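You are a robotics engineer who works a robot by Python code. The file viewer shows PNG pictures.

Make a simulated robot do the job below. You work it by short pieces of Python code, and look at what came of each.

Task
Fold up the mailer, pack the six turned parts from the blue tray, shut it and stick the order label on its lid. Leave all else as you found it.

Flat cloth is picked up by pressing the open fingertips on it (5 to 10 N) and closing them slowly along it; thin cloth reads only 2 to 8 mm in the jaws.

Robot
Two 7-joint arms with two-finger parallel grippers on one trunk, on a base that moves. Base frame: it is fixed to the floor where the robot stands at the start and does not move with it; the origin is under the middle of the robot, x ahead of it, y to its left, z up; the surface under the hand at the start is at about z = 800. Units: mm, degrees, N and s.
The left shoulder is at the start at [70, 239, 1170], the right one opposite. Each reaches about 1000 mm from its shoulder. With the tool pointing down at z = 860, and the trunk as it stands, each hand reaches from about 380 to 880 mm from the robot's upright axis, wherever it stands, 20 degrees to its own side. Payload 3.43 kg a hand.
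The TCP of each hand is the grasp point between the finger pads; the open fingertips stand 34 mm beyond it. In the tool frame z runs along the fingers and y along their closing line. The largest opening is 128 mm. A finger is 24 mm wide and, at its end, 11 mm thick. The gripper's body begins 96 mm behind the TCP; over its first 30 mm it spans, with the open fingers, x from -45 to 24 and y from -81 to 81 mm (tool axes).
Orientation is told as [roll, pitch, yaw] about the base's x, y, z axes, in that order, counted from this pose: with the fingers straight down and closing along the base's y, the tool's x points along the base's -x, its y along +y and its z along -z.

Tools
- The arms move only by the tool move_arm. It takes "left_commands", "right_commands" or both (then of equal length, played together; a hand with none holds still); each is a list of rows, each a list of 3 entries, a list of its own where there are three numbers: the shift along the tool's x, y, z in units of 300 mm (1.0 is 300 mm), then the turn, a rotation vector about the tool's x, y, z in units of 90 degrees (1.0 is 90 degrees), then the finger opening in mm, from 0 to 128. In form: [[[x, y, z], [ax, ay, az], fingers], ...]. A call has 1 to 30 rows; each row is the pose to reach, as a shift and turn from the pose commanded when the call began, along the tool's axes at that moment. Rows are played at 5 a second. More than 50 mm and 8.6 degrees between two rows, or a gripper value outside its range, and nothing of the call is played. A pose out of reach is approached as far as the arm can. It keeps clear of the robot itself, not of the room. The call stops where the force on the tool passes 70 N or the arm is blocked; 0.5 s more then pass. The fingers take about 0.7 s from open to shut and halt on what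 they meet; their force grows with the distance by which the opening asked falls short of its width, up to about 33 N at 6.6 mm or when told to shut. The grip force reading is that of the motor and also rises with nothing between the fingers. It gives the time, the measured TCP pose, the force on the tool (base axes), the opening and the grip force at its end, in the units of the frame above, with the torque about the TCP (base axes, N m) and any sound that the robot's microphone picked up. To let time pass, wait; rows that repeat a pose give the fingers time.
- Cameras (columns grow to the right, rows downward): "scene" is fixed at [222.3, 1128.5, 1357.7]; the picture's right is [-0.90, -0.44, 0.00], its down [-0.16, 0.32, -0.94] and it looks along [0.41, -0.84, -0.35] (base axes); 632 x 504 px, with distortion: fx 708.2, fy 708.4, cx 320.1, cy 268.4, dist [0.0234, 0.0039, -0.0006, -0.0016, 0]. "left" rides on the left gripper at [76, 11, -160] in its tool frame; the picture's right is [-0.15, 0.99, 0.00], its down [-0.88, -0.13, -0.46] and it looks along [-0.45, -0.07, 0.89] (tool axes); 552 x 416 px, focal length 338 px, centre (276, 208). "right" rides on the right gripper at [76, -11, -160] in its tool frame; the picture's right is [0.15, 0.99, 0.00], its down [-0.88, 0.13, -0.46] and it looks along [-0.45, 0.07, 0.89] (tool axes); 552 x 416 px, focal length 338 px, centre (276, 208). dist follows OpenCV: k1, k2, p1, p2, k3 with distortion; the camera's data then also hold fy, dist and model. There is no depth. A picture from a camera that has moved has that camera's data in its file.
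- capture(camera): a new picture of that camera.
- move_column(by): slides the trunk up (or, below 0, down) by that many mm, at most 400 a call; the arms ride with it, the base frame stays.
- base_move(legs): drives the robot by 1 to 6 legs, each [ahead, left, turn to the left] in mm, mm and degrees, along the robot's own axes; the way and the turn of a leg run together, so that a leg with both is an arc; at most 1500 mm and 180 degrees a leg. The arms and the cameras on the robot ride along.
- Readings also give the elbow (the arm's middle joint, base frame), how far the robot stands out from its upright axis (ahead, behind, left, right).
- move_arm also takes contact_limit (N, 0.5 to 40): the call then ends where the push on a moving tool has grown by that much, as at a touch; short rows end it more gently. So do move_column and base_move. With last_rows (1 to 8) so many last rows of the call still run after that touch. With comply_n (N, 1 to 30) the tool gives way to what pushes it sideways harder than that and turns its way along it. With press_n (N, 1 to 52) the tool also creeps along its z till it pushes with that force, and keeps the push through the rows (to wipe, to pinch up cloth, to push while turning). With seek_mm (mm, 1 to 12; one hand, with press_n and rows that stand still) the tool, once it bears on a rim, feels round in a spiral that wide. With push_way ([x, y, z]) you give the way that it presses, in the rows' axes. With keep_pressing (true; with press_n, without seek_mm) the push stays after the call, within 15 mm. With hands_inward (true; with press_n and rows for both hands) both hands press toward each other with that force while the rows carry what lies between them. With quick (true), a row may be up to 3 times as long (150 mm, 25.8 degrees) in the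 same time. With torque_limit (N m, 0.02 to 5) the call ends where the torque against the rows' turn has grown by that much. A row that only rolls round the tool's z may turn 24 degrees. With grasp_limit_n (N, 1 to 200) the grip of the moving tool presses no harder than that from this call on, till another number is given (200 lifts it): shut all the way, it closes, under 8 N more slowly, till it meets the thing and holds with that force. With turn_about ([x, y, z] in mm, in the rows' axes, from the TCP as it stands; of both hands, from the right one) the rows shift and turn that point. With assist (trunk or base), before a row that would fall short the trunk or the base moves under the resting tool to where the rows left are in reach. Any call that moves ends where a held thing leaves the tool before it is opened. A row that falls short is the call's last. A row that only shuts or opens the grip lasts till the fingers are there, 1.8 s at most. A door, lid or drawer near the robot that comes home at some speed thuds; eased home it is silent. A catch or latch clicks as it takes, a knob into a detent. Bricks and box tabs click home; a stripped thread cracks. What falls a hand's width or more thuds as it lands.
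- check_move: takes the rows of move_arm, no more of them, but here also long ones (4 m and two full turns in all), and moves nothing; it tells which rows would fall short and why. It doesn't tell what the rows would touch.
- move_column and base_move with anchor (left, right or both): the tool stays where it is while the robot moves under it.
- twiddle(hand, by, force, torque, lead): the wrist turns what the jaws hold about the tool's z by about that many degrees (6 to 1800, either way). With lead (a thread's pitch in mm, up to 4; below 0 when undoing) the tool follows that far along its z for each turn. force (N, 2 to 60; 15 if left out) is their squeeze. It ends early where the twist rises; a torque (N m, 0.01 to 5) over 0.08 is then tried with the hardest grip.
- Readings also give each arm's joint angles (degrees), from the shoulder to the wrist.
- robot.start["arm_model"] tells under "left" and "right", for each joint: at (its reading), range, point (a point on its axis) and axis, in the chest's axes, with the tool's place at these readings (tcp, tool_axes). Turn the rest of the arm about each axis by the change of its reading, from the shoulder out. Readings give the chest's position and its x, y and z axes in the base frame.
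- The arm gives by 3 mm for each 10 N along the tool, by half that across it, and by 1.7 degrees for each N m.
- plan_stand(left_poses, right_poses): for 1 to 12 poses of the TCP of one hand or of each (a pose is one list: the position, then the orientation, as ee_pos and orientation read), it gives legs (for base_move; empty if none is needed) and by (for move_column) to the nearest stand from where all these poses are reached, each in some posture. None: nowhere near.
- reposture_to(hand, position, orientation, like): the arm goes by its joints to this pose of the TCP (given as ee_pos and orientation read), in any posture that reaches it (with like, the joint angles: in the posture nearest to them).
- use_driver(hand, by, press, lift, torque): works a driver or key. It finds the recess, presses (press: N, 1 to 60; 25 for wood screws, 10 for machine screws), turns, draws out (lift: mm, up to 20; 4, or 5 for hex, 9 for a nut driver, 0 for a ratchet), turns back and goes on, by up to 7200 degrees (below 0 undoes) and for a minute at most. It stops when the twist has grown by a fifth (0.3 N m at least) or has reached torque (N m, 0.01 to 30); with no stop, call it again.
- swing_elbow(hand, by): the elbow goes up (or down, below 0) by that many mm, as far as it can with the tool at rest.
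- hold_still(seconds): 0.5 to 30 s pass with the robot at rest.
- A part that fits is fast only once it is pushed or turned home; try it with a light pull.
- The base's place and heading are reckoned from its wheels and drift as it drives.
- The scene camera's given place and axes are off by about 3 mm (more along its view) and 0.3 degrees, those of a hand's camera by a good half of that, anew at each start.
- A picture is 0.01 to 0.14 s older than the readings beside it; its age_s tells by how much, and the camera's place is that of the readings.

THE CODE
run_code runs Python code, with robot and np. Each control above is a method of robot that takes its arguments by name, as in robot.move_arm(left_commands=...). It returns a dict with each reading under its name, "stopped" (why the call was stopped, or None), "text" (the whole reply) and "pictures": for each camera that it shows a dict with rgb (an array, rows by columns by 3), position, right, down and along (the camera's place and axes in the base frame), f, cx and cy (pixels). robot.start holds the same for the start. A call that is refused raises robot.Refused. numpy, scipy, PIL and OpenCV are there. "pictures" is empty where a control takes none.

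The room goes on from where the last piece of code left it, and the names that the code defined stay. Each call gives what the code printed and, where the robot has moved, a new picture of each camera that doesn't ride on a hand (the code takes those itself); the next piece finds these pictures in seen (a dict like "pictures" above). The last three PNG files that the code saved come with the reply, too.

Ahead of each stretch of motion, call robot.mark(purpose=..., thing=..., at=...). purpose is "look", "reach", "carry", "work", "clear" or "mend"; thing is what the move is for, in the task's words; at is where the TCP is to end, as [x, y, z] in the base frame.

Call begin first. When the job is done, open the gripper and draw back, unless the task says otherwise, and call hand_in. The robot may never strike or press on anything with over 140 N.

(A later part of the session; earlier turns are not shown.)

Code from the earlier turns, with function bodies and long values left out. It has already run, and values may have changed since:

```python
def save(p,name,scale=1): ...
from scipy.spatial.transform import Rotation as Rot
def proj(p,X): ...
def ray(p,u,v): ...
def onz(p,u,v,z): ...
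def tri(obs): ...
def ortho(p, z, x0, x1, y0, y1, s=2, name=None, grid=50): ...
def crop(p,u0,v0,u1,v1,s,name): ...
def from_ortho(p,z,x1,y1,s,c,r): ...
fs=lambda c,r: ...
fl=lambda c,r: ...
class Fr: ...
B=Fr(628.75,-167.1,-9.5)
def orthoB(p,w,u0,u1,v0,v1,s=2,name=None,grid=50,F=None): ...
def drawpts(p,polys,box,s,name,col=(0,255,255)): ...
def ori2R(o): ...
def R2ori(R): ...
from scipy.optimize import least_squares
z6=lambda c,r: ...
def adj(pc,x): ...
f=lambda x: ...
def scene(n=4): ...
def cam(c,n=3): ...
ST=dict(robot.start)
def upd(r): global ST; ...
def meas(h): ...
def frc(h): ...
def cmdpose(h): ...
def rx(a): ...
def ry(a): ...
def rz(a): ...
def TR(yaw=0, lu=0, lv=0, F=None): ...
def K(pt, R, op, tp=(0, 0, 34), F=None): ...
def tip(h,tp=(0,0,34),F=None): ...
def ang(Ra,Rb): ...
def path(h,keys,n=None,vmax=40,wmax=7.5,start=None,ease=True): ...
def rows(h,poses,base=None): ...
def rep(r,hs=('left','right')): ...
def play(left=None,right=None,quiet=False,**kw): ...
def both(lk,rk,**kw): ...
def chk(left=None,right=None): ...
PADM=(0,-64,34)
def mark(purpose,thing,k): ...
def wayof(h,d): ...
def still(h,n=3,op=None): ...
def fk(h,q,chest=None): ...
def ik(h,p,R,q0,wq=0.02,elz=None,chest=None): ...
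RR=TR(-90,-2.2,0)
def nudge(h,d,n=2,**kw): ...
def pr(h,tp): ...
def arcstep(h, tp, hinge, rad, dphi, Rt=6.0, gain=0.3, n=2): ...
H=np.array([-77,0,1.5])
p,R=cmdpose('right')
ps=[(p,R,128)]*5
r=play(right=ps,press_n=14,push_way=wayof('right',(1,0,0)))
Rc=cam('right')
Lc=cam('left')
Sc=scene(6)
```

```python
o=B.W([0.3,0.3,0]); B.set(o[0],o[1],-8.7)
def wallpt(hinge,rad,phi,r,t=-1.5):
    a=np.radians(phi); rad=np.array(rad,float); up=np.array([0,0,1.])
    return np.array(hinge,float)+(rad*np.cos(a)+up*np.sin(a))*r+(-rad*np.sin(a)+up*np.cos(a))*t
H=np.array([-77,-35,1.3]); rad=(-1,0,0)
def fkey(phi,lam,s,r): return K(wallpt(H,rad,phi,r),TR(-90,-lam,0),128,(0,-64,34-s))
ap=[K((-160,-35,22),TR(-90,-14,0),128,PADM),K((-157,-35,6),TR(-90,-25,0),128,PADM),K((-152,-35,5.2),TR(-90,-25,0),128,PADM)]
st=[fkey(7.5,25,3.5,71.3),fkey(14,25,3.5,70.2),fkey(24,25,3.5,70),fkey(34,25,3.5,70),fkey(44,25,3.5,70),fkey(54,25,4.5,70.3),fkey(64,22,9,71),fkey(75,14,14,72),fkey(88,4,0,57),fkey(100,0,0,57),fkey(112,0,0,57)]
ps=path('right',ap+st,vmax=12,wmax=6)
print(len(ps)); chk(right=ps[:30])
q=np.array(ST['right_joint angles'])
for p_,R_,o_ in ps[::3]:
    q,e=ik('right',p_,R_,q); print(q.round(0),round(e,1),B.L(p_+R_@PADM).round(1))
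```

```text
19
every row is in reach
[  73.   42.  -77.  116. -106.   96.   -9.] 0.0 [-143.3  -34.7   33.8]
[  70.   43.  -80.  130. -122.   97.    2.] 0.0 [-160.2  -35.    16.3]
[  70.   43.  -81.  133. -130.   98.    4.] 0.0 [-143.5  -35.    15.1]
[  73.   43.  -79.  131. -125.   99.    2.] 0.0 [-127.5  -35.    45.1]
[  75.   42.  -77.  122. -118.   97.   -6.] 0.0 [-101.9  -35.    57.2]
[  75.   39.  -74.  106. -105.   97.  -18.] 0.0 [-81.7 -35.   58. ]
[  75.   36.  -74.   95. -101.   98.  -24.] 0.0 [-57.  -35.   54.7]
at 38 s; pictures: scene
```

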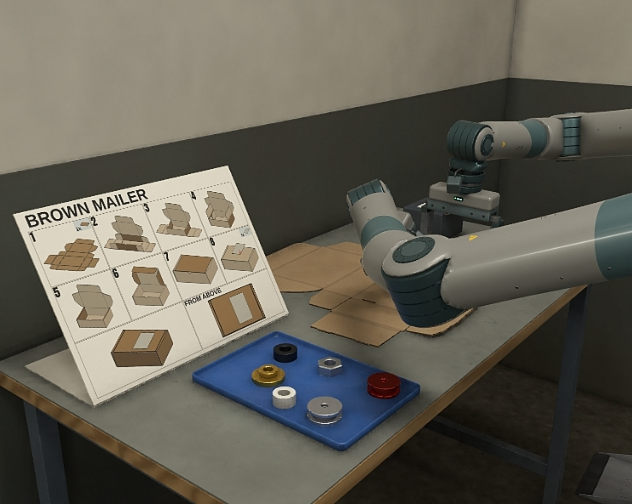

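```python
mark('work','mailer front wall',st[-1])
r=play(right=path('right',[K((-158,-35,22),TR(-90,-16,0),128,PADM),K((-154,-35,5.3),TR(-90,-25,0),128,PADM)],vmax=15),quiet=True); pr('right',PADM)
ps=[K((-150,-35,5.0),TR(-90,-25,0),128,PADM),fkey(7,25,3.5,71),fkey(9,25,3.5,70.2),fkey(13,25,3.5,70),fkey(20,25,3.5,70),fkey(28,25,3.5,70),fkey(37,25,3.5,70),fkey(46,25,3.5,70),fkey(55,25,4.5,70.3)]
r=play(right=ps,quiet=True); pr('right',PADM); rep(r,['left'])
Rc=cam('right');save(Rc,'r.png',2)
```

```text
[-152.6  -36.3    5.7] F [ 0.3  0.1 -0.1] T [-0.    0.02 -0.03]
[-120.8  -34.2   54.8] F [-5.2 -0.6  0.7] T [0.01 0.4  0.01]
left tip [ 1.8 20.9  6.4] F(uvw) [ 0.   3.9 34.4] T [-0.33  0.04 -0.02] op 0.0 g 24.6 q [67, 11, -75, 75, -90, 66, -134]
 t 41.5 stopped: None ["right joints allow a turn about the tool's z of: [180.0, -200.0]"]
at 41 s; pictures: scene, r.png
```

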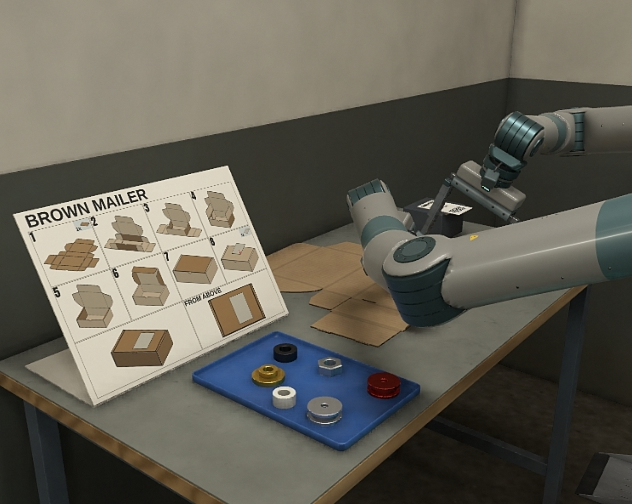

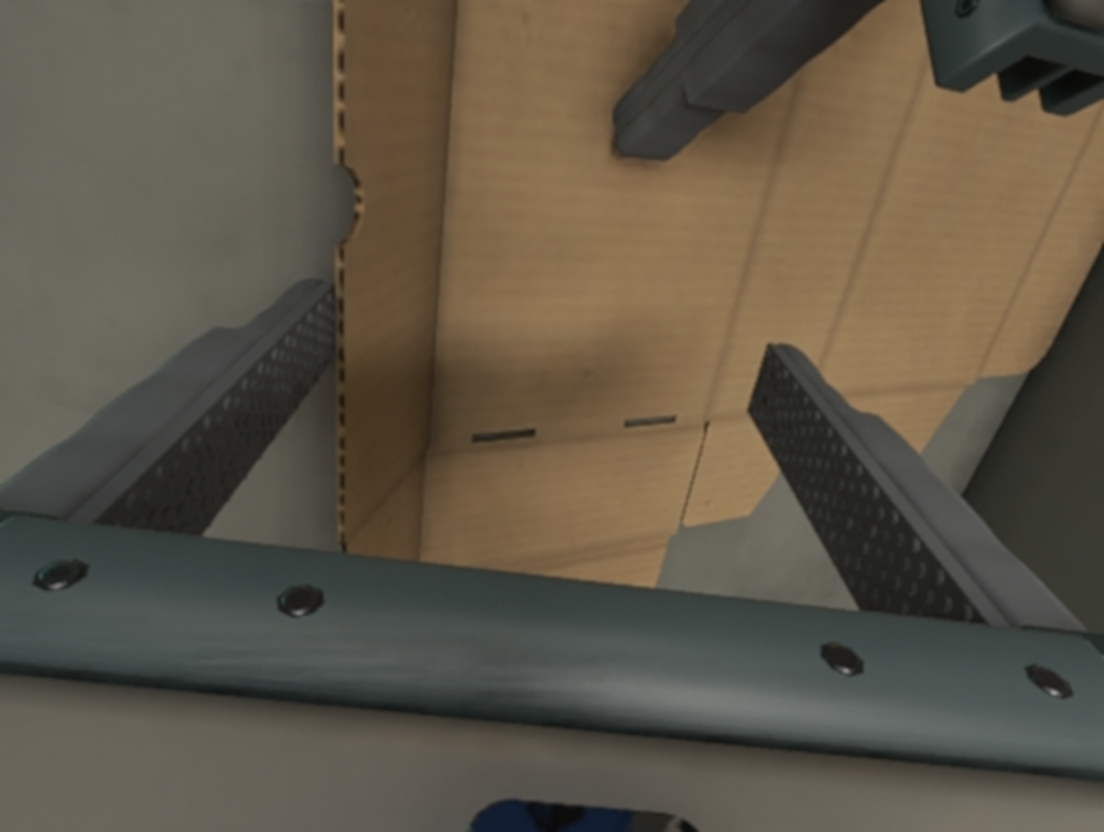

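```python
ps=[fkey(64,22,9,71),fkey(74,15,14,72),fkey(83,7,0,58),fkey(92,0,0,58),fkey(102,0,0,58),fkey(112,0,0,58)]
r=play(right=ps,quiet=True); pr('right',PADM)
Rc1=cam('right');save(Rc1,'r1.png',2)
r=play(right=[fkey(100,0,0,58),fkey(88,0,0,58),fkey(76,0,0,60),fkey(68,0,0,62)],quiet=True); pr('right',PADM)
Rc=cam('right');save(Rc,'r.png',2)
```

```text
[-58.5 -36.3  57.9] F [-3.   0.7  1.6] T [-0.04  0.23  0.03]
[-100.4  -33.    55.2] F [-1.2  0.3 -0.9] T [-0.01 -0.01 -0.02]
at 45 s; pictures: scene, r1.png, r.png
```

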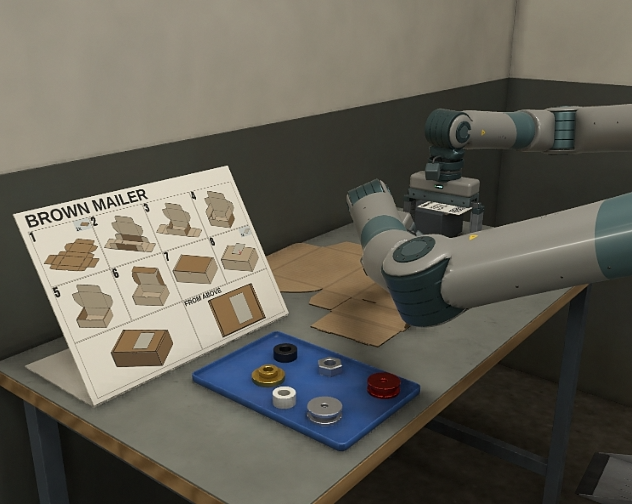

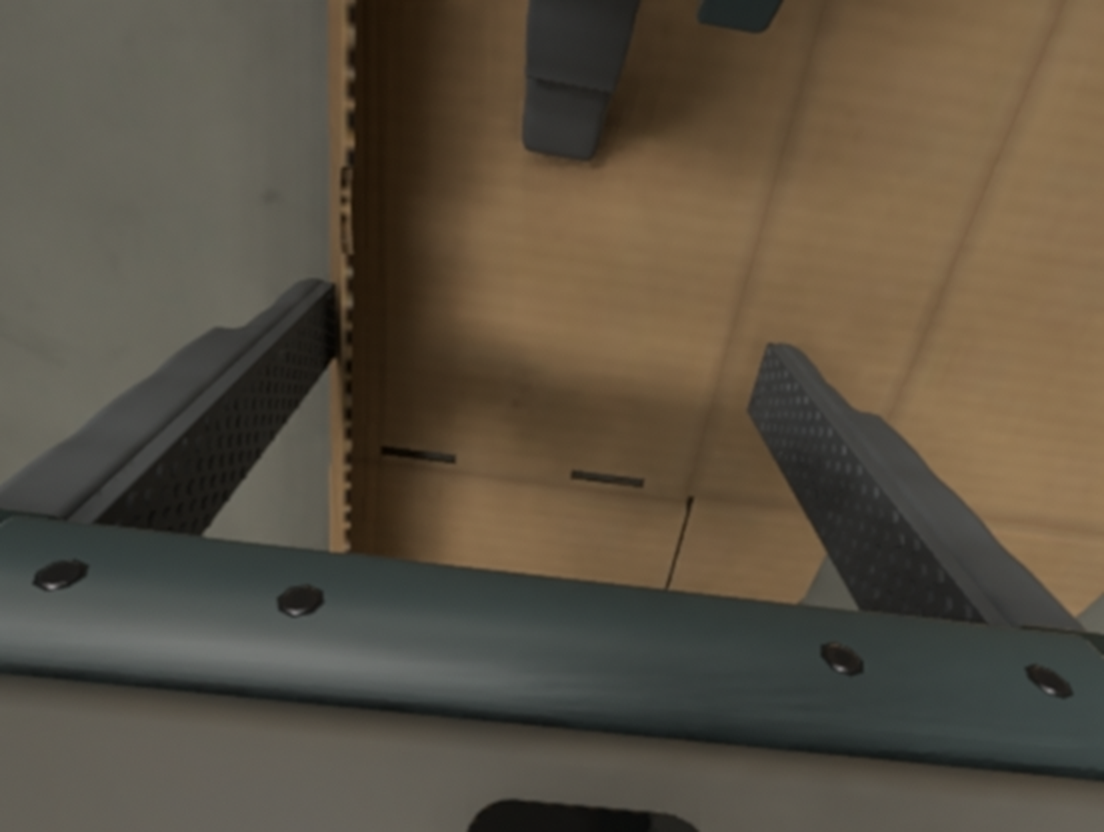

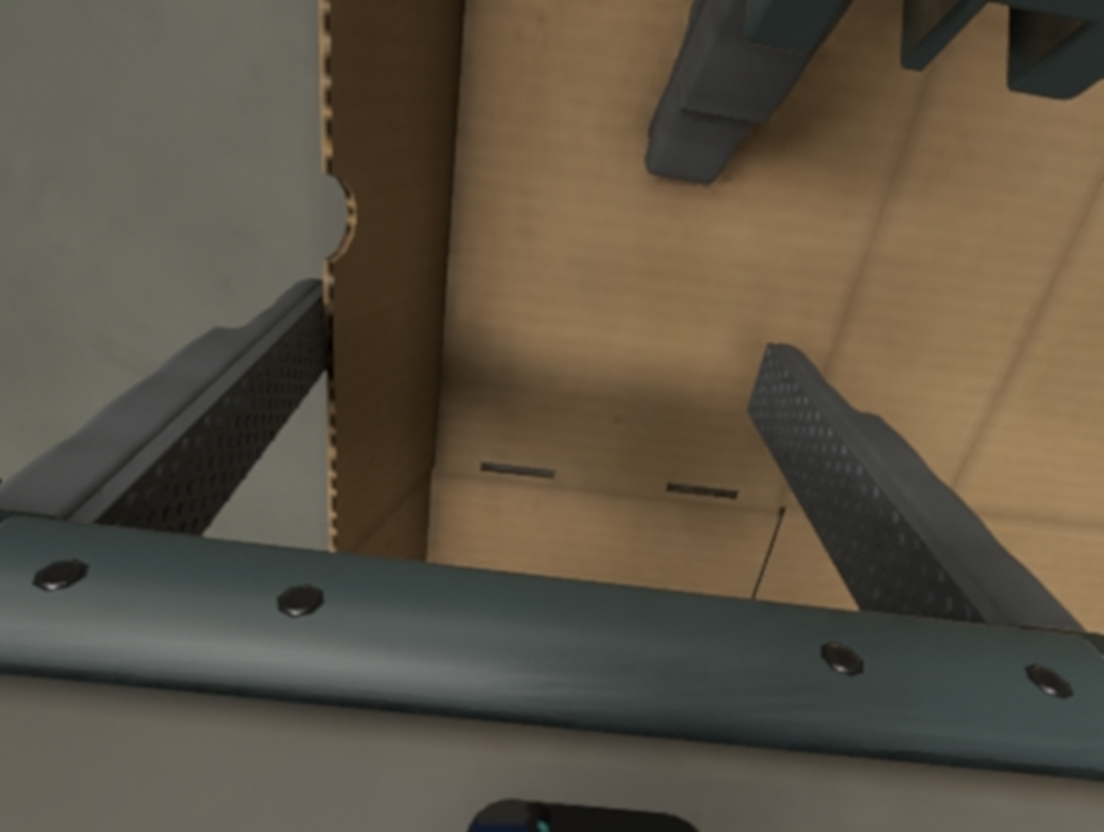

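```python
ps=[fkey(84,0,0,58),fkey(100,0,0,58),fkey(113,0,0,58),fkey(124,0,0,58),fkey(133,0,0,58)]
mark('work','mailer front wall',ps[-1])
r=play(right=ps,quiet=True); pr('right',PADM); print(ST['right_joint angles'])
q=tip('right',PADM)-H; print('phi',180-np.degrees(np.arctan2(q[2],q[0]))-1.5)
r=play(right=[fkey(118,0,0,58),fkey(100,0,0,60),fkey(84,0,0,64),K((-98,-35,72),TR(-90,0,0),128,PADM),K((-102,-40,92),TR(-90,0,0),128,PADM)],quiet=True); pr('right',PADM)
Rc=cam('right');save(Rc,'r.png',2)
def wallpoly(phi,sgn=-1):
    hg=np.array([77*sgn,0,1.3]); rd=(sgn,0,0)
    return B.W([wallpt(hg,rd,phi,r_,1.5)+[0,v,0] for r_,v in [(1.5,115),(72.6,115),(72.6,-115),(1.5,-115),(1.5,115)]])
drawpts(Rc,[wallpoly(x) for x in (70,80,90)],(0,0,552,416),2.5,'r.png');
```

```text
[-37.7 -36.1  46. ] F [-2.3  0.8  1.5] T [ 0.08  0.22 -0.05]
[76.4, 35.3, -76.9, 91.5, -100.9, 95.4, -26.6]
phi 129.7849342726052
[-100.3  -40.4   90.8] F [-1.2  0.6  0.8] T [-0.02 -0.03 -0.05]
at 48 s; pictures: scene, r.png
```

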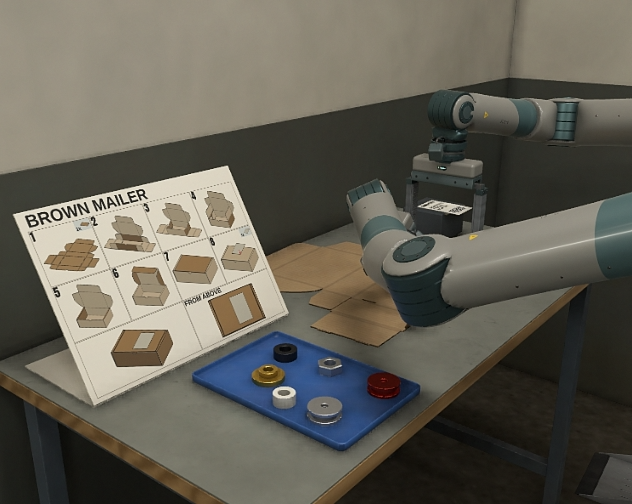

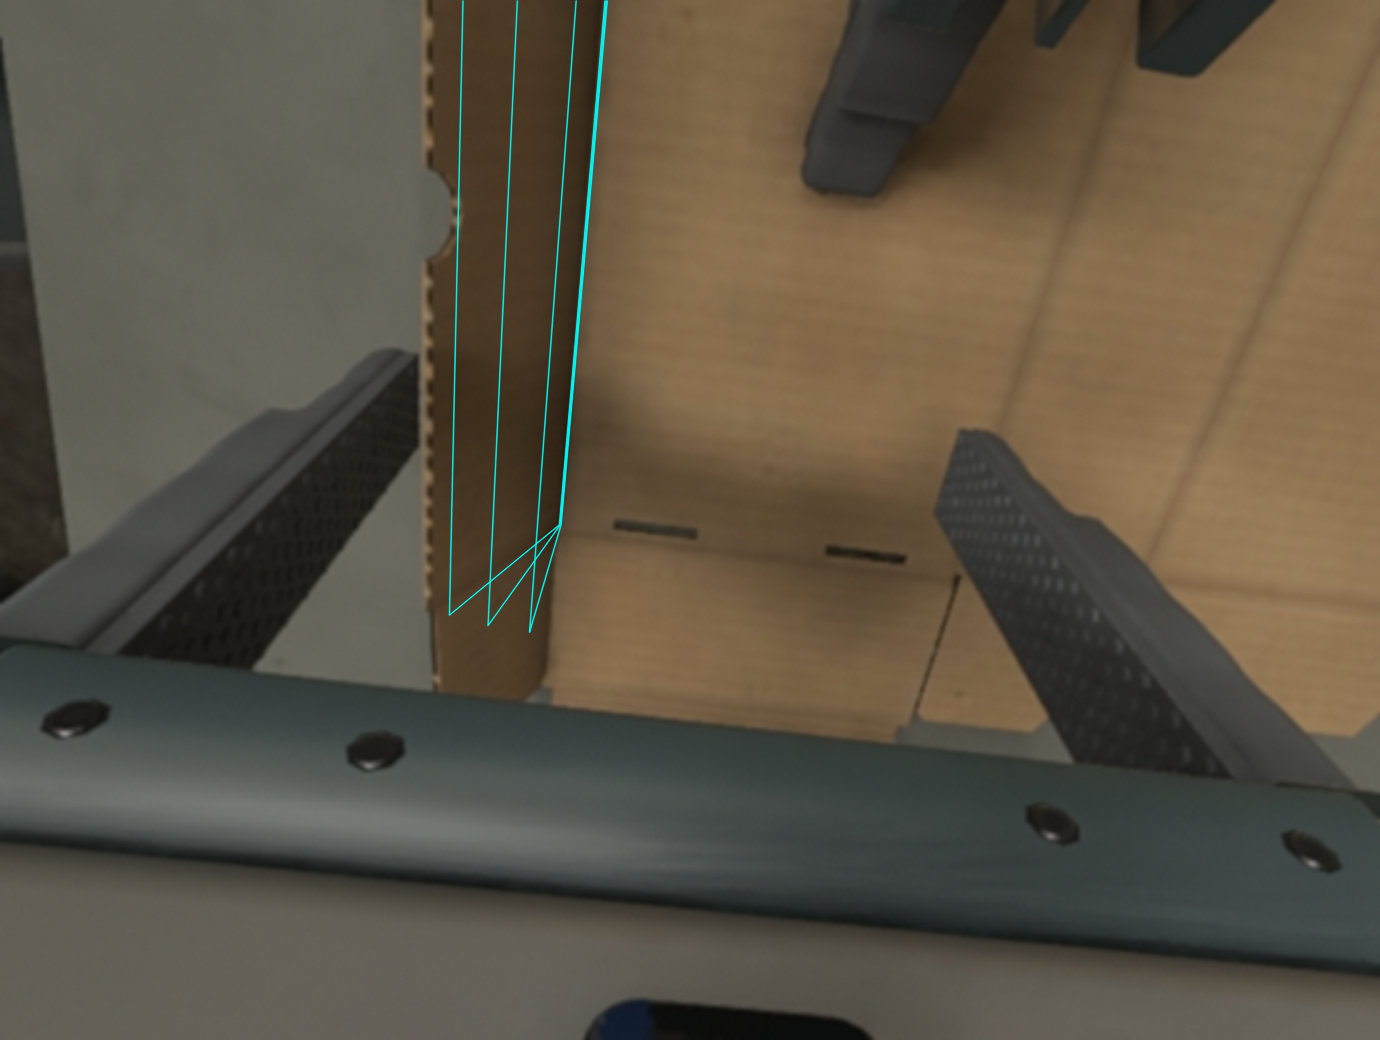

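```python
H=np.array([-77,-55,1.3]); R0_=TR(-90,0,0)
ps=path('right',[K((-116,-48,84),R0_,128,PADM),K((-117,-55,56),R0_,128,PADM)],vmax=20,ease=False)+[fkey(a_,0,0,59) for a_ in (72,90,106,121,134,145,152,153,153,153)]
chk(right=ps)
mark('work','mailer front wall',ps[-1])
r=play(right=ps,quiet=True); pr('right',PADM)
q=tip('right',PADM)-H; print('phi',180-np.degrees(np.arctan2(q[2],q[0]))-1.5)
r=play(right=[fkey(140,0,0,59),fkey(122,0,0,60),fkey(104,0,0,64),K((-86,-55,72),R0_,128,PADM),K((-90,-58,95),R0_,128,PADM)],quiet=True); pr('right',PADM)
Rc=cam('right')
drawpts(Rc,[wallpoly(x) for x in (70,80,90)],(0,0,552,416),2.5,'r.png');
```

```text
every row is in reach
[-29.8 -54.5  37.1] F [-6.7  0.4  9.5] T [-0.    0.87 -0.03]
phi 141.31487356562766
[-91.3 -59.5  90.7] F [-0.3 -0.3  0. ] T [ 0.01 -0.02 -0.01]
at 52 s; pictures: scene, r.png
```

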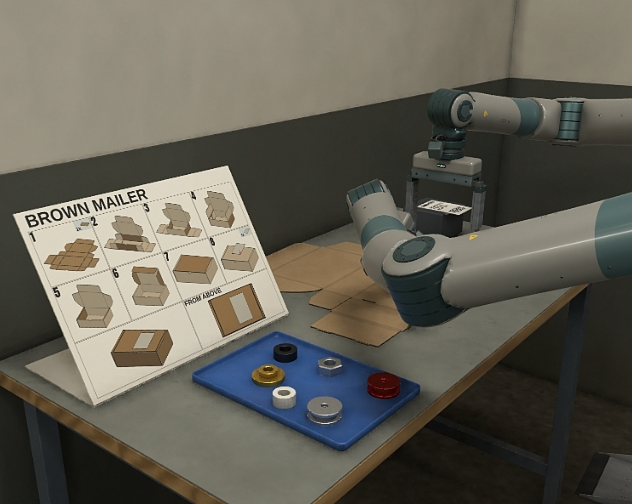

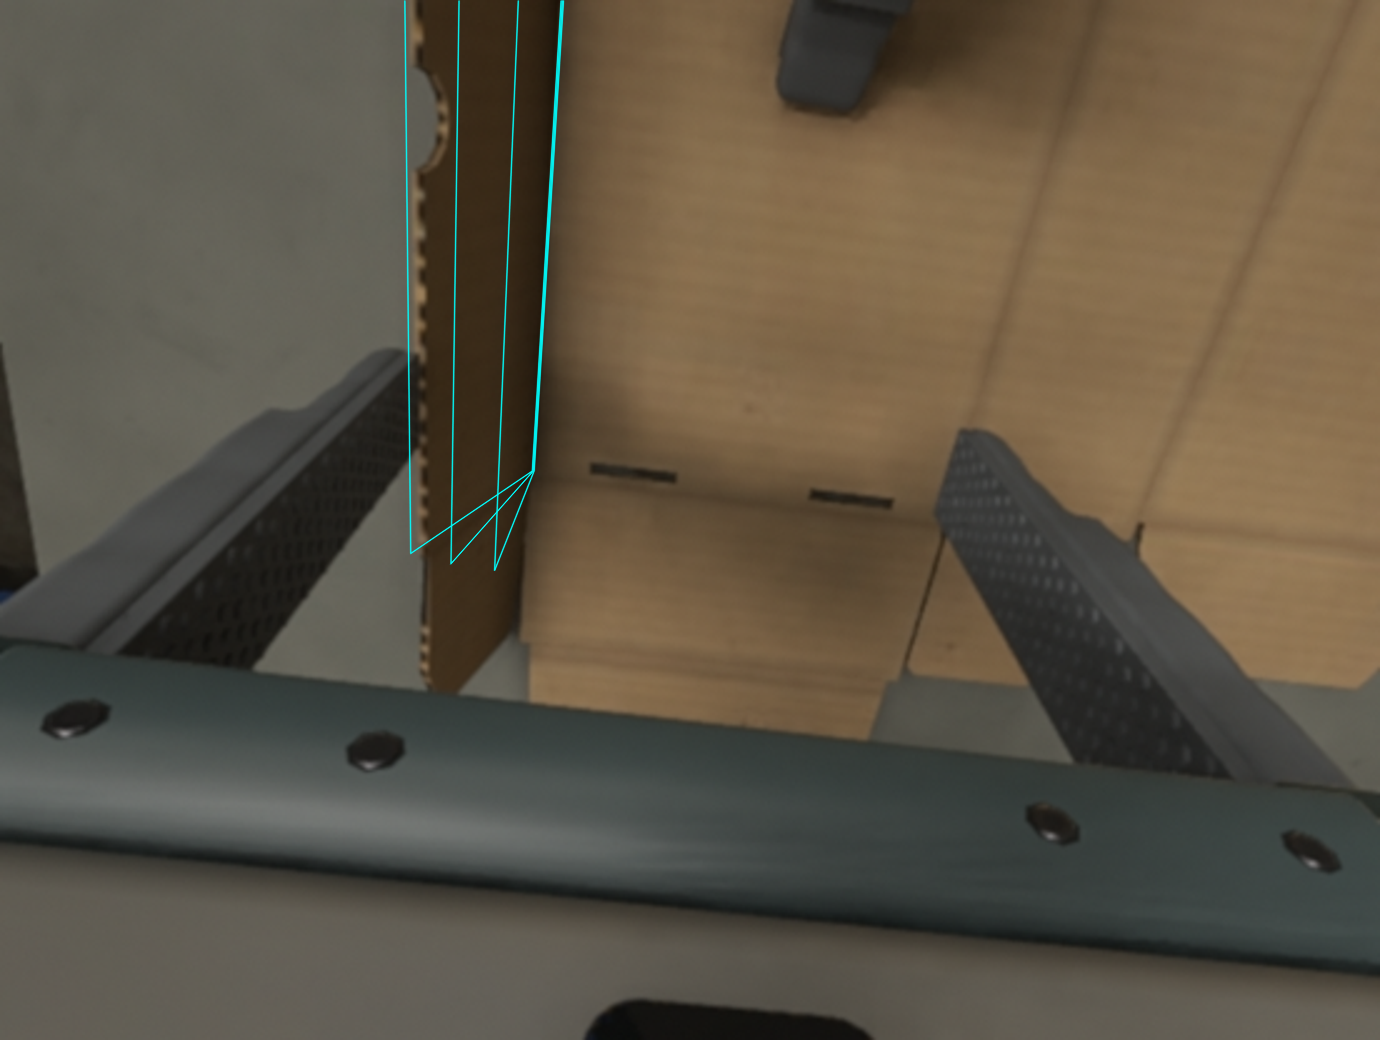

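```python
PADP=(0,64,34)
p,R=cmdpose('left')
lk=[(p+B.R@[0,0,5],R,0),(p+B.R@[-90,0,5.5],R,0)]
RF=TR(-107,2.2,0)
rk=[K((100,-90,100),TR(-97,0,0),128,PADP),K((200,-126,60),RF,128,PADP)]
a,b=both(lk,rk,vmax=14); print(len(a)); chk(a,b)
mark('carry','mailer',lk[-1])
r=play(a,b)
o=B.W([-90,0,0]); B.set(o[0],o[1],B.yaw)
Rc=cam('right');Lc=cam('left')
orthoB(Rc,2.5,40,380,-260,40,3,'ob.png',20);orthoB(Lc,2.5,-200,200,-300,150,2.5,'ol.png',20);
```

```text
14
every row is in reach
left tip [-83.8  22.7   6.9] F(uvw) [10.8  3.5 26.6] T [-0.19 -0.35  0.1 ] op 0.0 g 24.6 q [65, 18, -77, 97, -99, 64, -117]
right tip [ 141.8 -104.4   61.7] F(uvw) [ 0.5  0.3 -0.2] T [0.04 0.02 0.03] op 127.9 g 0.2 q [80, 30, -75, 61, -101, 96, -35]
 t 56.0 stopped: None ["left joints allow a turn about the tool's z of: [50.0, -310.0]", "right joints allow a turn about the tool's z of: [210.0, -130.0]"]
at 56 s; pictures: scene, ob.png, ol.png
```

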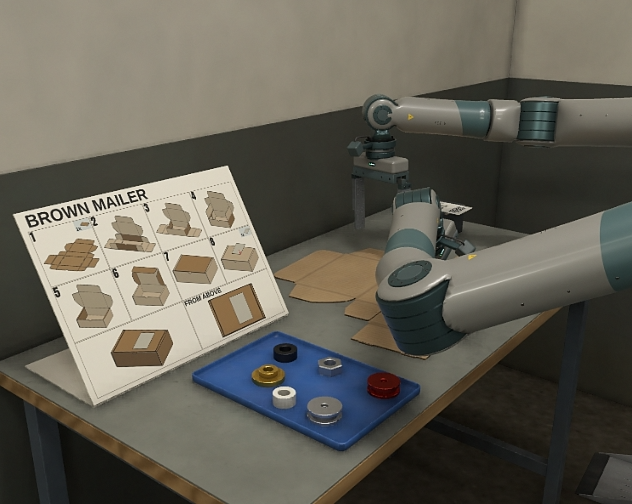

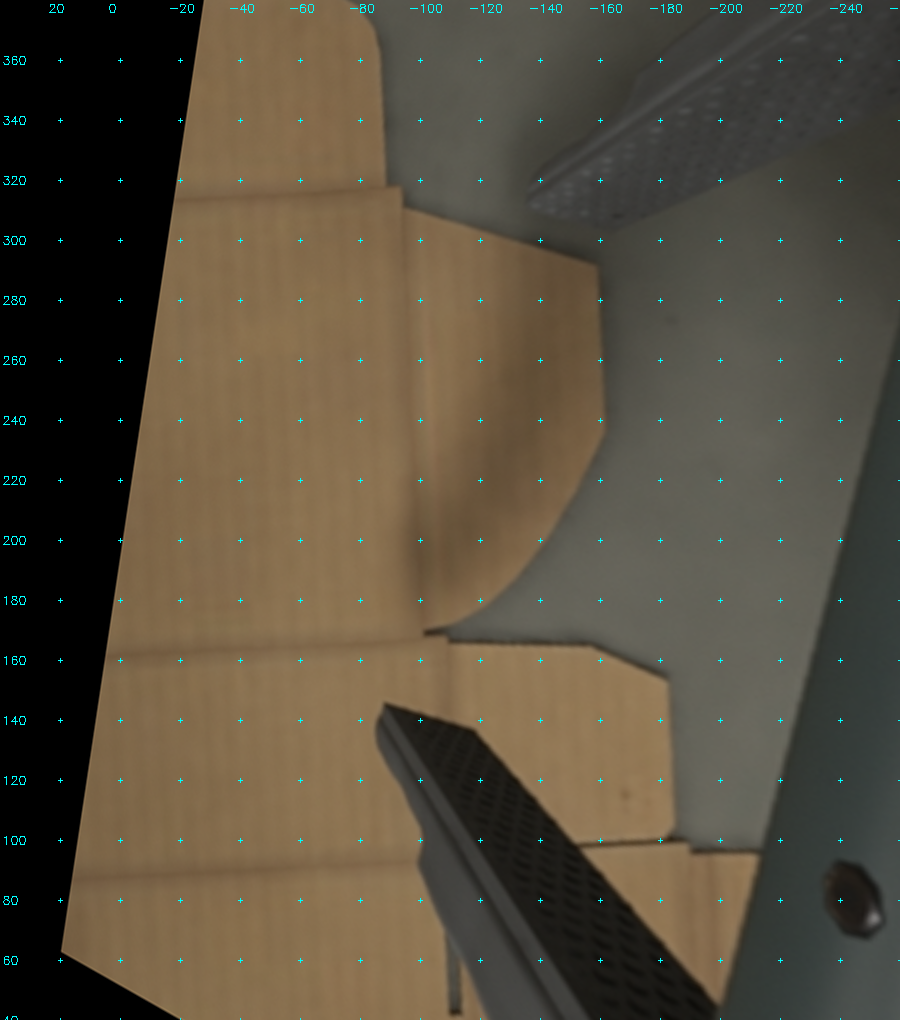

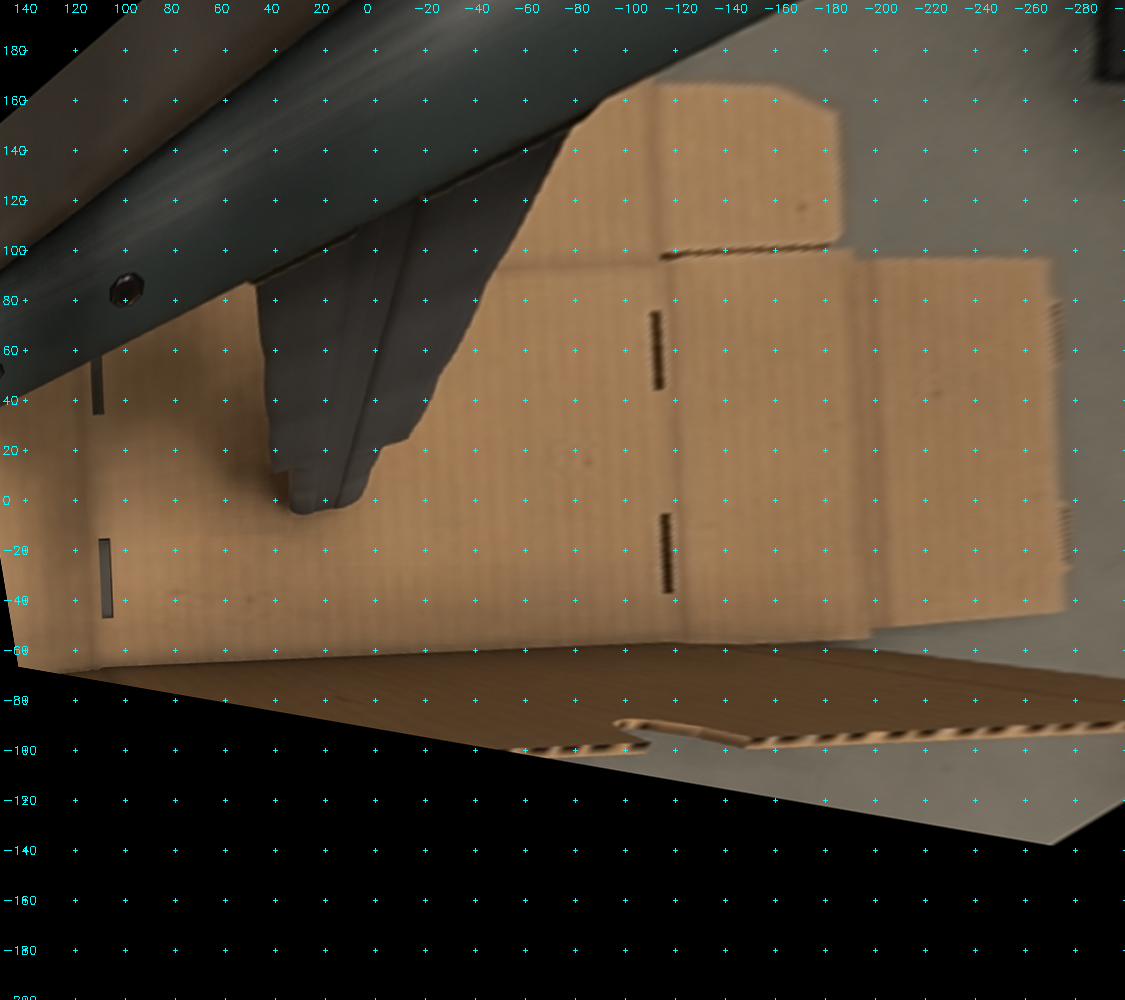

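```python
def shiftB(du,dv,dy=0):
    o=B.W([du,dv,0]); B.set(o[0],o[1],B.yaw+dy); print('B',B.o.round(1),round(B.yaw,2))
shiftB(14,-1.5,2.6)
def hingeT(pt,axis,a):
    T=np.eye(4); Rm=Rot.from_rotvec(np.array(axis,float)*np.radians(a)).as_matrix(); T[:3,:3]=Rm; T[:3,3]=np.array(pt)-Rm@np.array(pt,float); return T
W0=1.3
def model(front=0,back=0,lid=0,tuck=0,eFL=0,eFR=0,eBL=0,eBR=0,dL=0,dR=0,oL=0,oR=0,sL=0,sR=0,iL=0,iR=0,t=0.):
    out={}
    def add(n,T,pts): 
        P_=np.array([[a,b,W0+t,1] for a,b in pts+pts[:1]]); out[n]=(P_@T.T)[:,:3]
    I=np.eye(4); add('base',I,[(77,118.5),(77,-118.5),(-77,-118.5),(-77,118.5)])
    TF=hingeT((-77,0,W0),(0,1,0),front); add('front',TF,[(-77,115.5),(-149.7,115.5),(-149.7,-115.5),(-77,-115.5)])
    TB=hingeT((77,0,W0),(0,-1,0),back); add('back',TB,[(77,115.5),(150,115.5),(150,-115.5),(77,-115.5)])
    TL=TB@hingeT((150,0,W0),(0,-1,0),lid); add('lid',TL,[(150,107.5),(299.5,107.5),(299.5,-107.5),(150,-107.5)])
    add('tuck',TL@hingeT((299.5,0,W0),(0,-1,0),tuck),[(299.5,103),(350,103),(367,90),(367,-90),(350,-103),(299.5,-103)])
    for s,n,ef,eb,d,o_,st_,i_ in((1,'L',eFL,eBL,dL,oL,sL,iL),(-1,'R',eFR,eBR,dR,oR,sR,iR)):
        ear=[(80,115.5),(147.5,115.5),(144,163),(132,188),(84,188),(80,184)]
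        add('eF'+n,TF@hingeT((0,115.5*s,W0),(s,0,0),ef),[(-a,b*s) for a,b in ear])
        add('eB'+n,TB@hingeT((0,115.5*s,W0),(s,0,0),eb),[(a,b*s) for a,b in ear])
        add('d'+n,TL@hingeT((0,107.5*s,W0),(s,0,0),d),[(a,b*s) for a,b in [(152,107.5),(154,118),(160,130),(172,143),(190,157),(215,171.5),(270,171.5),(292.5,107.5)]])
        TO=hingeT((0,118.5*s,W0),(s,0,0),o_); add('o'+n,TO,[(78,118.5*s),(78,192*s),(-78,192*s),(-78,118.5*s)])
        TS=TO@hingeT((0,192*s,W0),(s,0,0),st_); add('s'+n,TS,[(74,192*s),(74,199*s),(-74,199*s),(-74,192*s)])
        add('i'+n,TS@hingeT((0,199*s,W0),(s,0,0),i_),[(74,199*s),(71,270.5*s),(-71,270.5*s),(-74,199*s)])
    return out
def overlay(p,name,box=None,s=2.5,only=None,**kw):
    m=model(**kw); box=box or (0,0,p['rgb'].shape[1],p['rgb'].shape[0])
    pls=[]
    for k_,v_ in m.items():
        if only and k_ not in only: continue
        Wp=B.W(v_); Wp=np.concatenate([np.linspace(a_,b_,6) for a_,b_ in zip(Wp,Wp[1:])])
        Wp=Wp[(Wp-p['position'])@p['along']>25]
        if len(Wp)>1: pls.append(Wp)
    return drawpts(p,pls,box,s,name)
RL2=TR(90,0,58)
lk=[K((-8,35,50),TR(15,0,38),0),K((-30,78,50),TR(80,0,55),0),K((-42,84,19),RL2,0)]
a=path('left',lk); print(len(a)); chk(left=a)
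q=np.array(ST['left_joint angles'])
for p_,R_,o_ in a[::4]+a[-1:]:
    q,e=ik('left',p_,R_,q); print(q.round(0),round(e,1),fk('left',q)[2][3].round(0))
```

```text
B [ 555.3 -156.6  800. ] -6.1
14
every row is in reach
[  65.   18.  -77.   96.  -98.   64. -114.] 0.0 [ 452.  342. 1002.]
[ 64.  22. -72. 100. -93.  64. -88.] 0.0 [ 443.  373. 1003.]
[ 59.  27. -69. 101. -88.  59. -67.] 0.0 [417. 407. 979.]
[ 52.  32. -67. 104. -86.  52. -46.] 0.0 [379. 442. 950.]
[ 50.  32. -67. 104. -85.  50. -45.] 0.0 [368. 445. 939.]
at 56 s; pictures: scene
```

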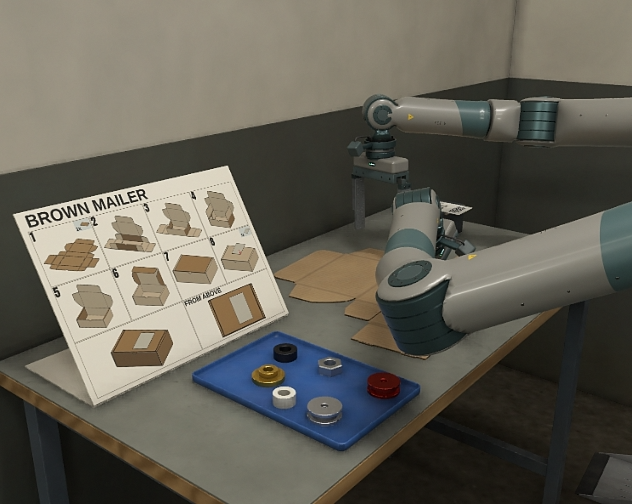

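```python
RF=TR(-109.6,0,0); nF=np.array([0.942,-0.335,0])
RF=Rot.from_rotvec(B.R@np.array([0.335,0.942,0])*np.radians(2.2)).as_matrix()@RF
E0=np.array([286.6,-124,0.])
rk=[K(E0+nF*5+[0,0,9],RF,128,PADP)]
a,b=both(lk,rk)
mark('reach','mailer base and lid',lk[-1])
r=play(a,b,quiet=True)
r=play(left=still('left',4),press_n=36,push_way=wayof('left',(0,0,-1)),keep_pressing=True)
pr('right',PADP); pr('right',PADM); print(ST['left_elbow'])
Rc=cam('right');Lc=cam('left')
overlay(Rc,'r.png',front=74,t=1.3); overlay(Lc,'l.png',front=74,t=1.3);
```

```text
left tip [-45.6  86.8  12.3] F(uvw) [-0.5  0.3 32.9] T [-0.75  0.03  0.  ] op 0.0 g 24.7 q [47, 33, -64, 104, -84, 51, -48]
 t 61.3 stopped: None ["left joints allow a turn about the tool's z of: [120.0, -220.0]"]
[ 289.4 -126.1   12.2] F [-0.1 -0.2  0.5] T [-0.    0.02  0.  ]
[168.8 -83.4  17.6] F [-0.1 -0.2  0.5] T [-0.    0.02  0.  ]
[354.5, 443.5, 928.6]
at 61 s; pictures: scene, r.png, l.png
```

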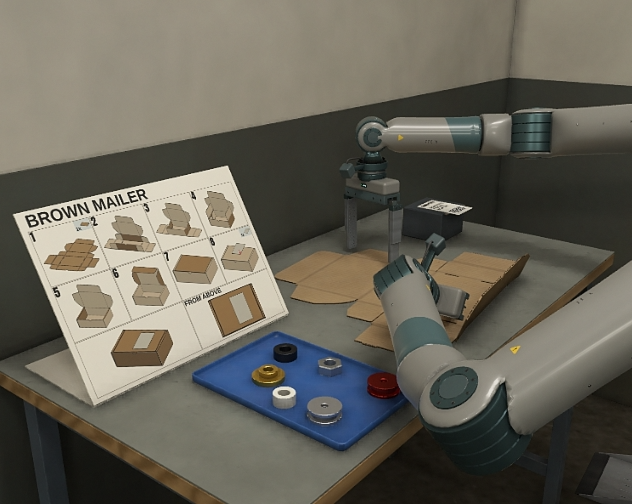

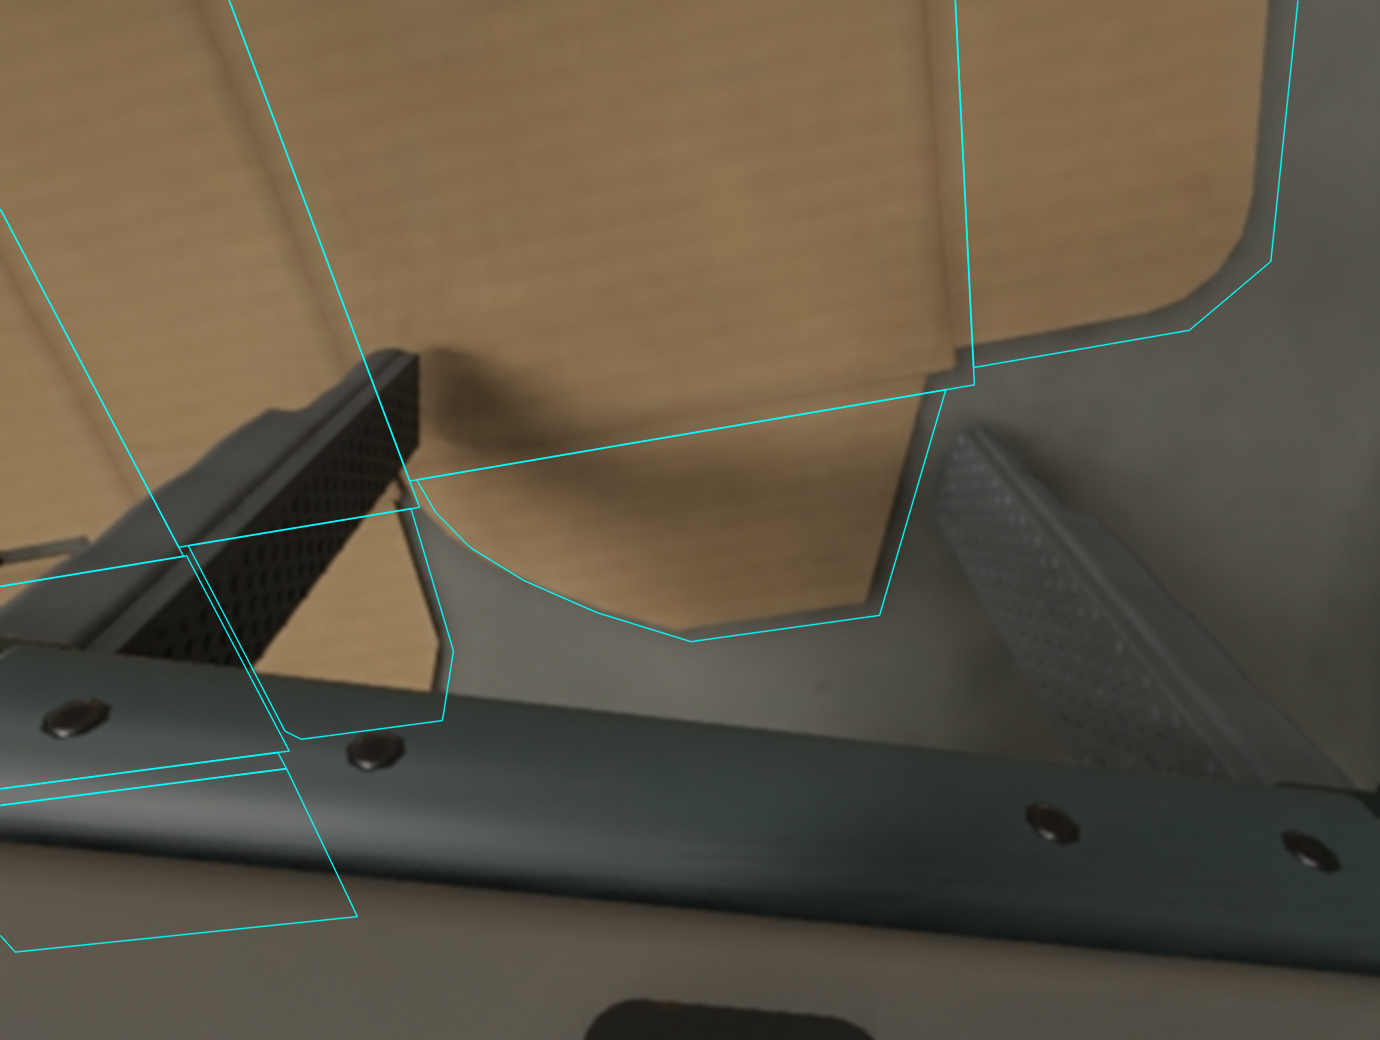

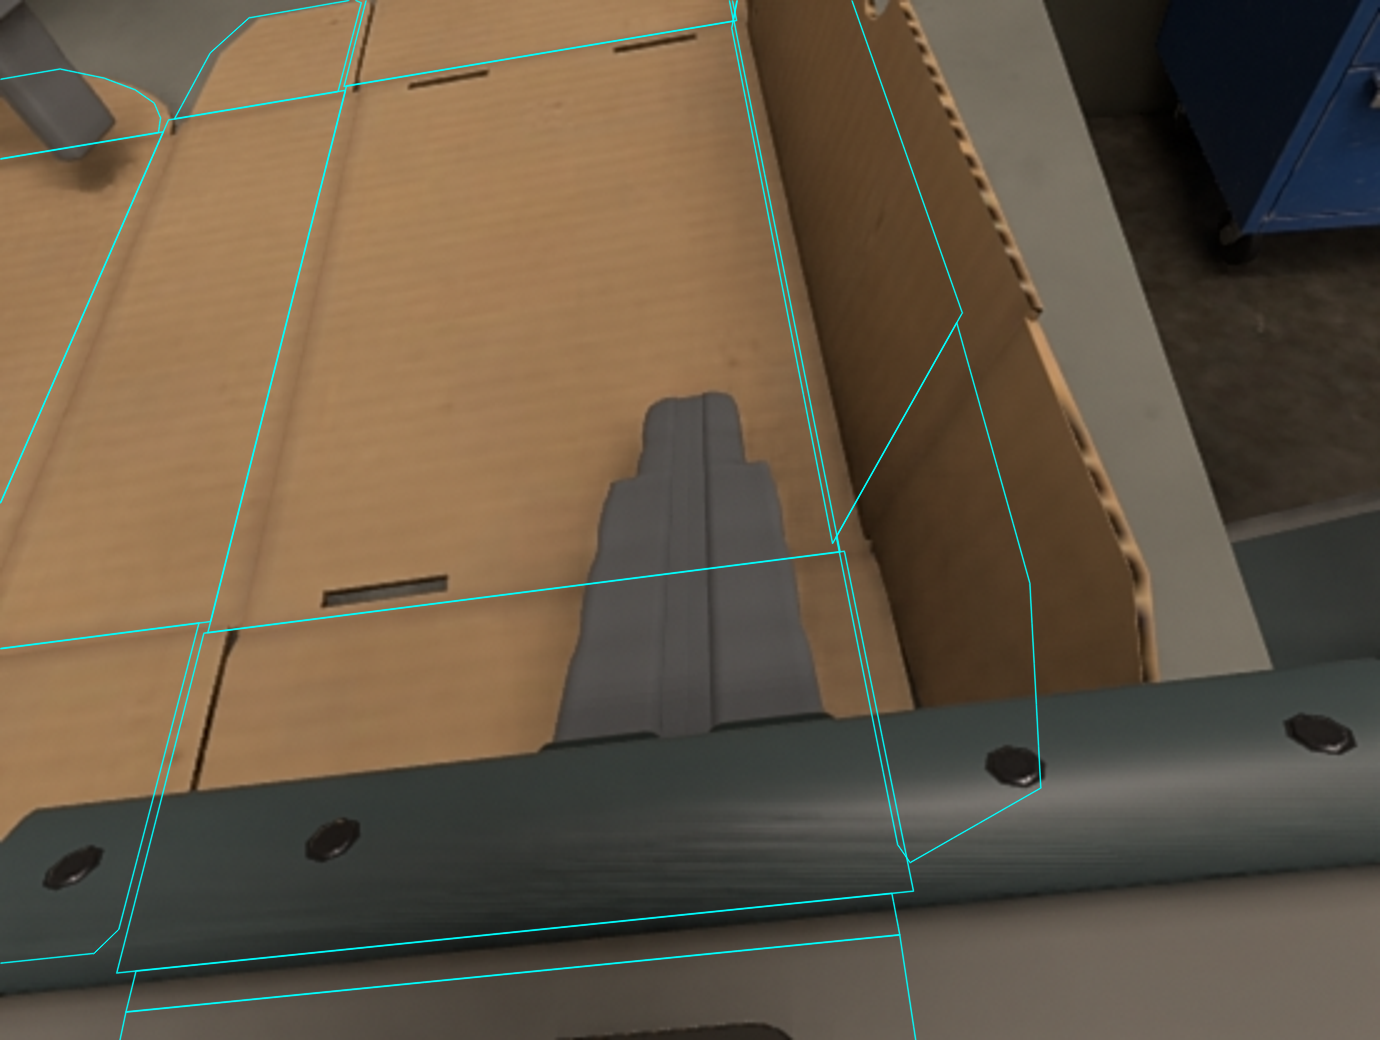

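```python
def px(c,r,s=2.5,o=(0,0)): return np.array([(c+.5)/s-.5+o[0],(r+.5)/s-.5+o[1]])
def fitB(obs,apply=True):
    o0=B.o.copy();y0=B.yaw
    def f(x):
        F=Fr(o0[0]+x[0],o0[1]+x[1],y0+x[2]); return np.concatenate([proj(p_,F.W(q_))-uv for p_,q_,uv in obs])
    s=least_squares(f,np.zeros(3)); print('shift',(np.r_[s.x[:2],0]@B.R).round(1),'dyaw',s.x[2].round(2),'res',s.fun.round(1).tolist())
    if apply: B.set(o0[0]+s.x[0],o0[1]+s.x[1],y0+s.x[2]); print('B',B.o.round(1),round(B.yaw,2))
fitB([(Lc,(40.6,112.2,2.6),px(385,591)),(Lc,(40.6,-112.2,2.6),px(448,80)),(Lc,(-40.6,-112.2,2.6),px(655,44)),(Rc,(299.5,-107.5,2.6),px(955,368)),(Rc,(270,-171.5,2.6),px(867,601)),(Rc,(292.5,-107.5,2.6),px(926,375))])
def fitang(p_,fun,uv,a0=70):
    s=least_squares(lambda a:proj(p_,B.W(fun(a[0])))-uv,[a0]); return s.x[0].round(1),s.fun.round(1)
print(fitang(Lc,lambda a:model(front=a)['front'][1],px(1038,315)))
orthoB(Rc,2.6,200,380,-200,-40,5,'ob.png',20); pr('right',PADP)
```

```text
shift [-6.1  0.7  0. ] dyaw 0.84 res [0.0, 0.1, -1.2, -0.2, -1.2, -0.3, -0.4, 0.0, -0.9, 0.8, -0.2, -0.6]
B [ 549.3 -155.3  800. ] -5.26
(np.float64(70.6), array([ 0.5, -4.1]))
[ 293.6 -131.1   12.2] F [-0.1 -0.2  0.5] T [-0.    0.02  0.  ]
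at 61 s; pictures: ob.png
```

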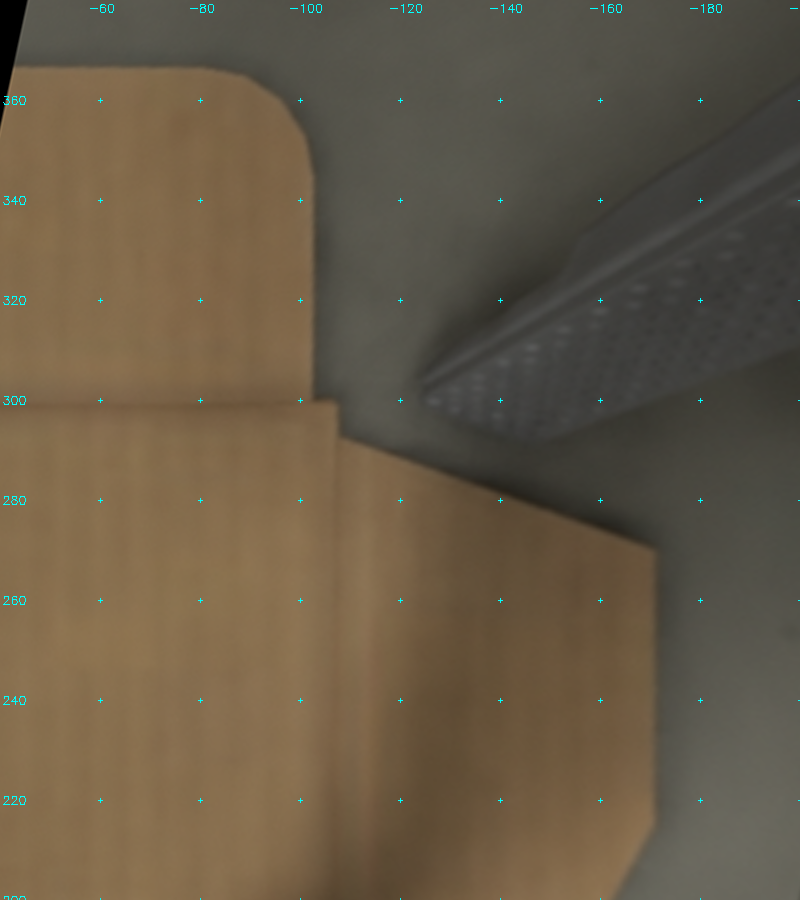

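```python
def RA(axis,a): return Rot.from_rotvec(B.R@np.array(axis,float)/np.linalg.norm(axis)*np.radians(a)).as_matrix()
eF=np.array([0.335,0.942,0]); RF=RA(eF,2.2)@TR(-109.6,0,0)
mark('reach','mailer lid and back wall',K(E0,RF,128,PADP))
r=play(right=path('right',[K(E0+nF*4+[0,0,4.5],RF,128,PADP)],vmax=6),quiet=True)
r=play(right=path('right',[K(E0+nF*4+[0,0,-4],RF,128,PADP)],vmax=2,ease=False),contact_limit=3,quiet=True); pr('right',PADP); print(r['stopped'])
gap=(tip('right',PADP)-E0)@nF
r=nudge('right',-nF*(gap+1.0)+[0,0,-0.2],3); pr('right',PADP)
```

```text
[ 291.3 -123.7    1. ] F [-0.6 -0.3  1. ] T [ 0.02 -0.02 -0.01]
stopped in row 5 (right hand): the force on the tool changed by as much as was asked; the commanded pose now lies on the row's line, as far along as the tool got
[ 288.4 -125.     1.3] F [ 4.3 -0.9  1.1] T [-0.02 -0.25  0.09]
at 65 s; pictures: scene
```

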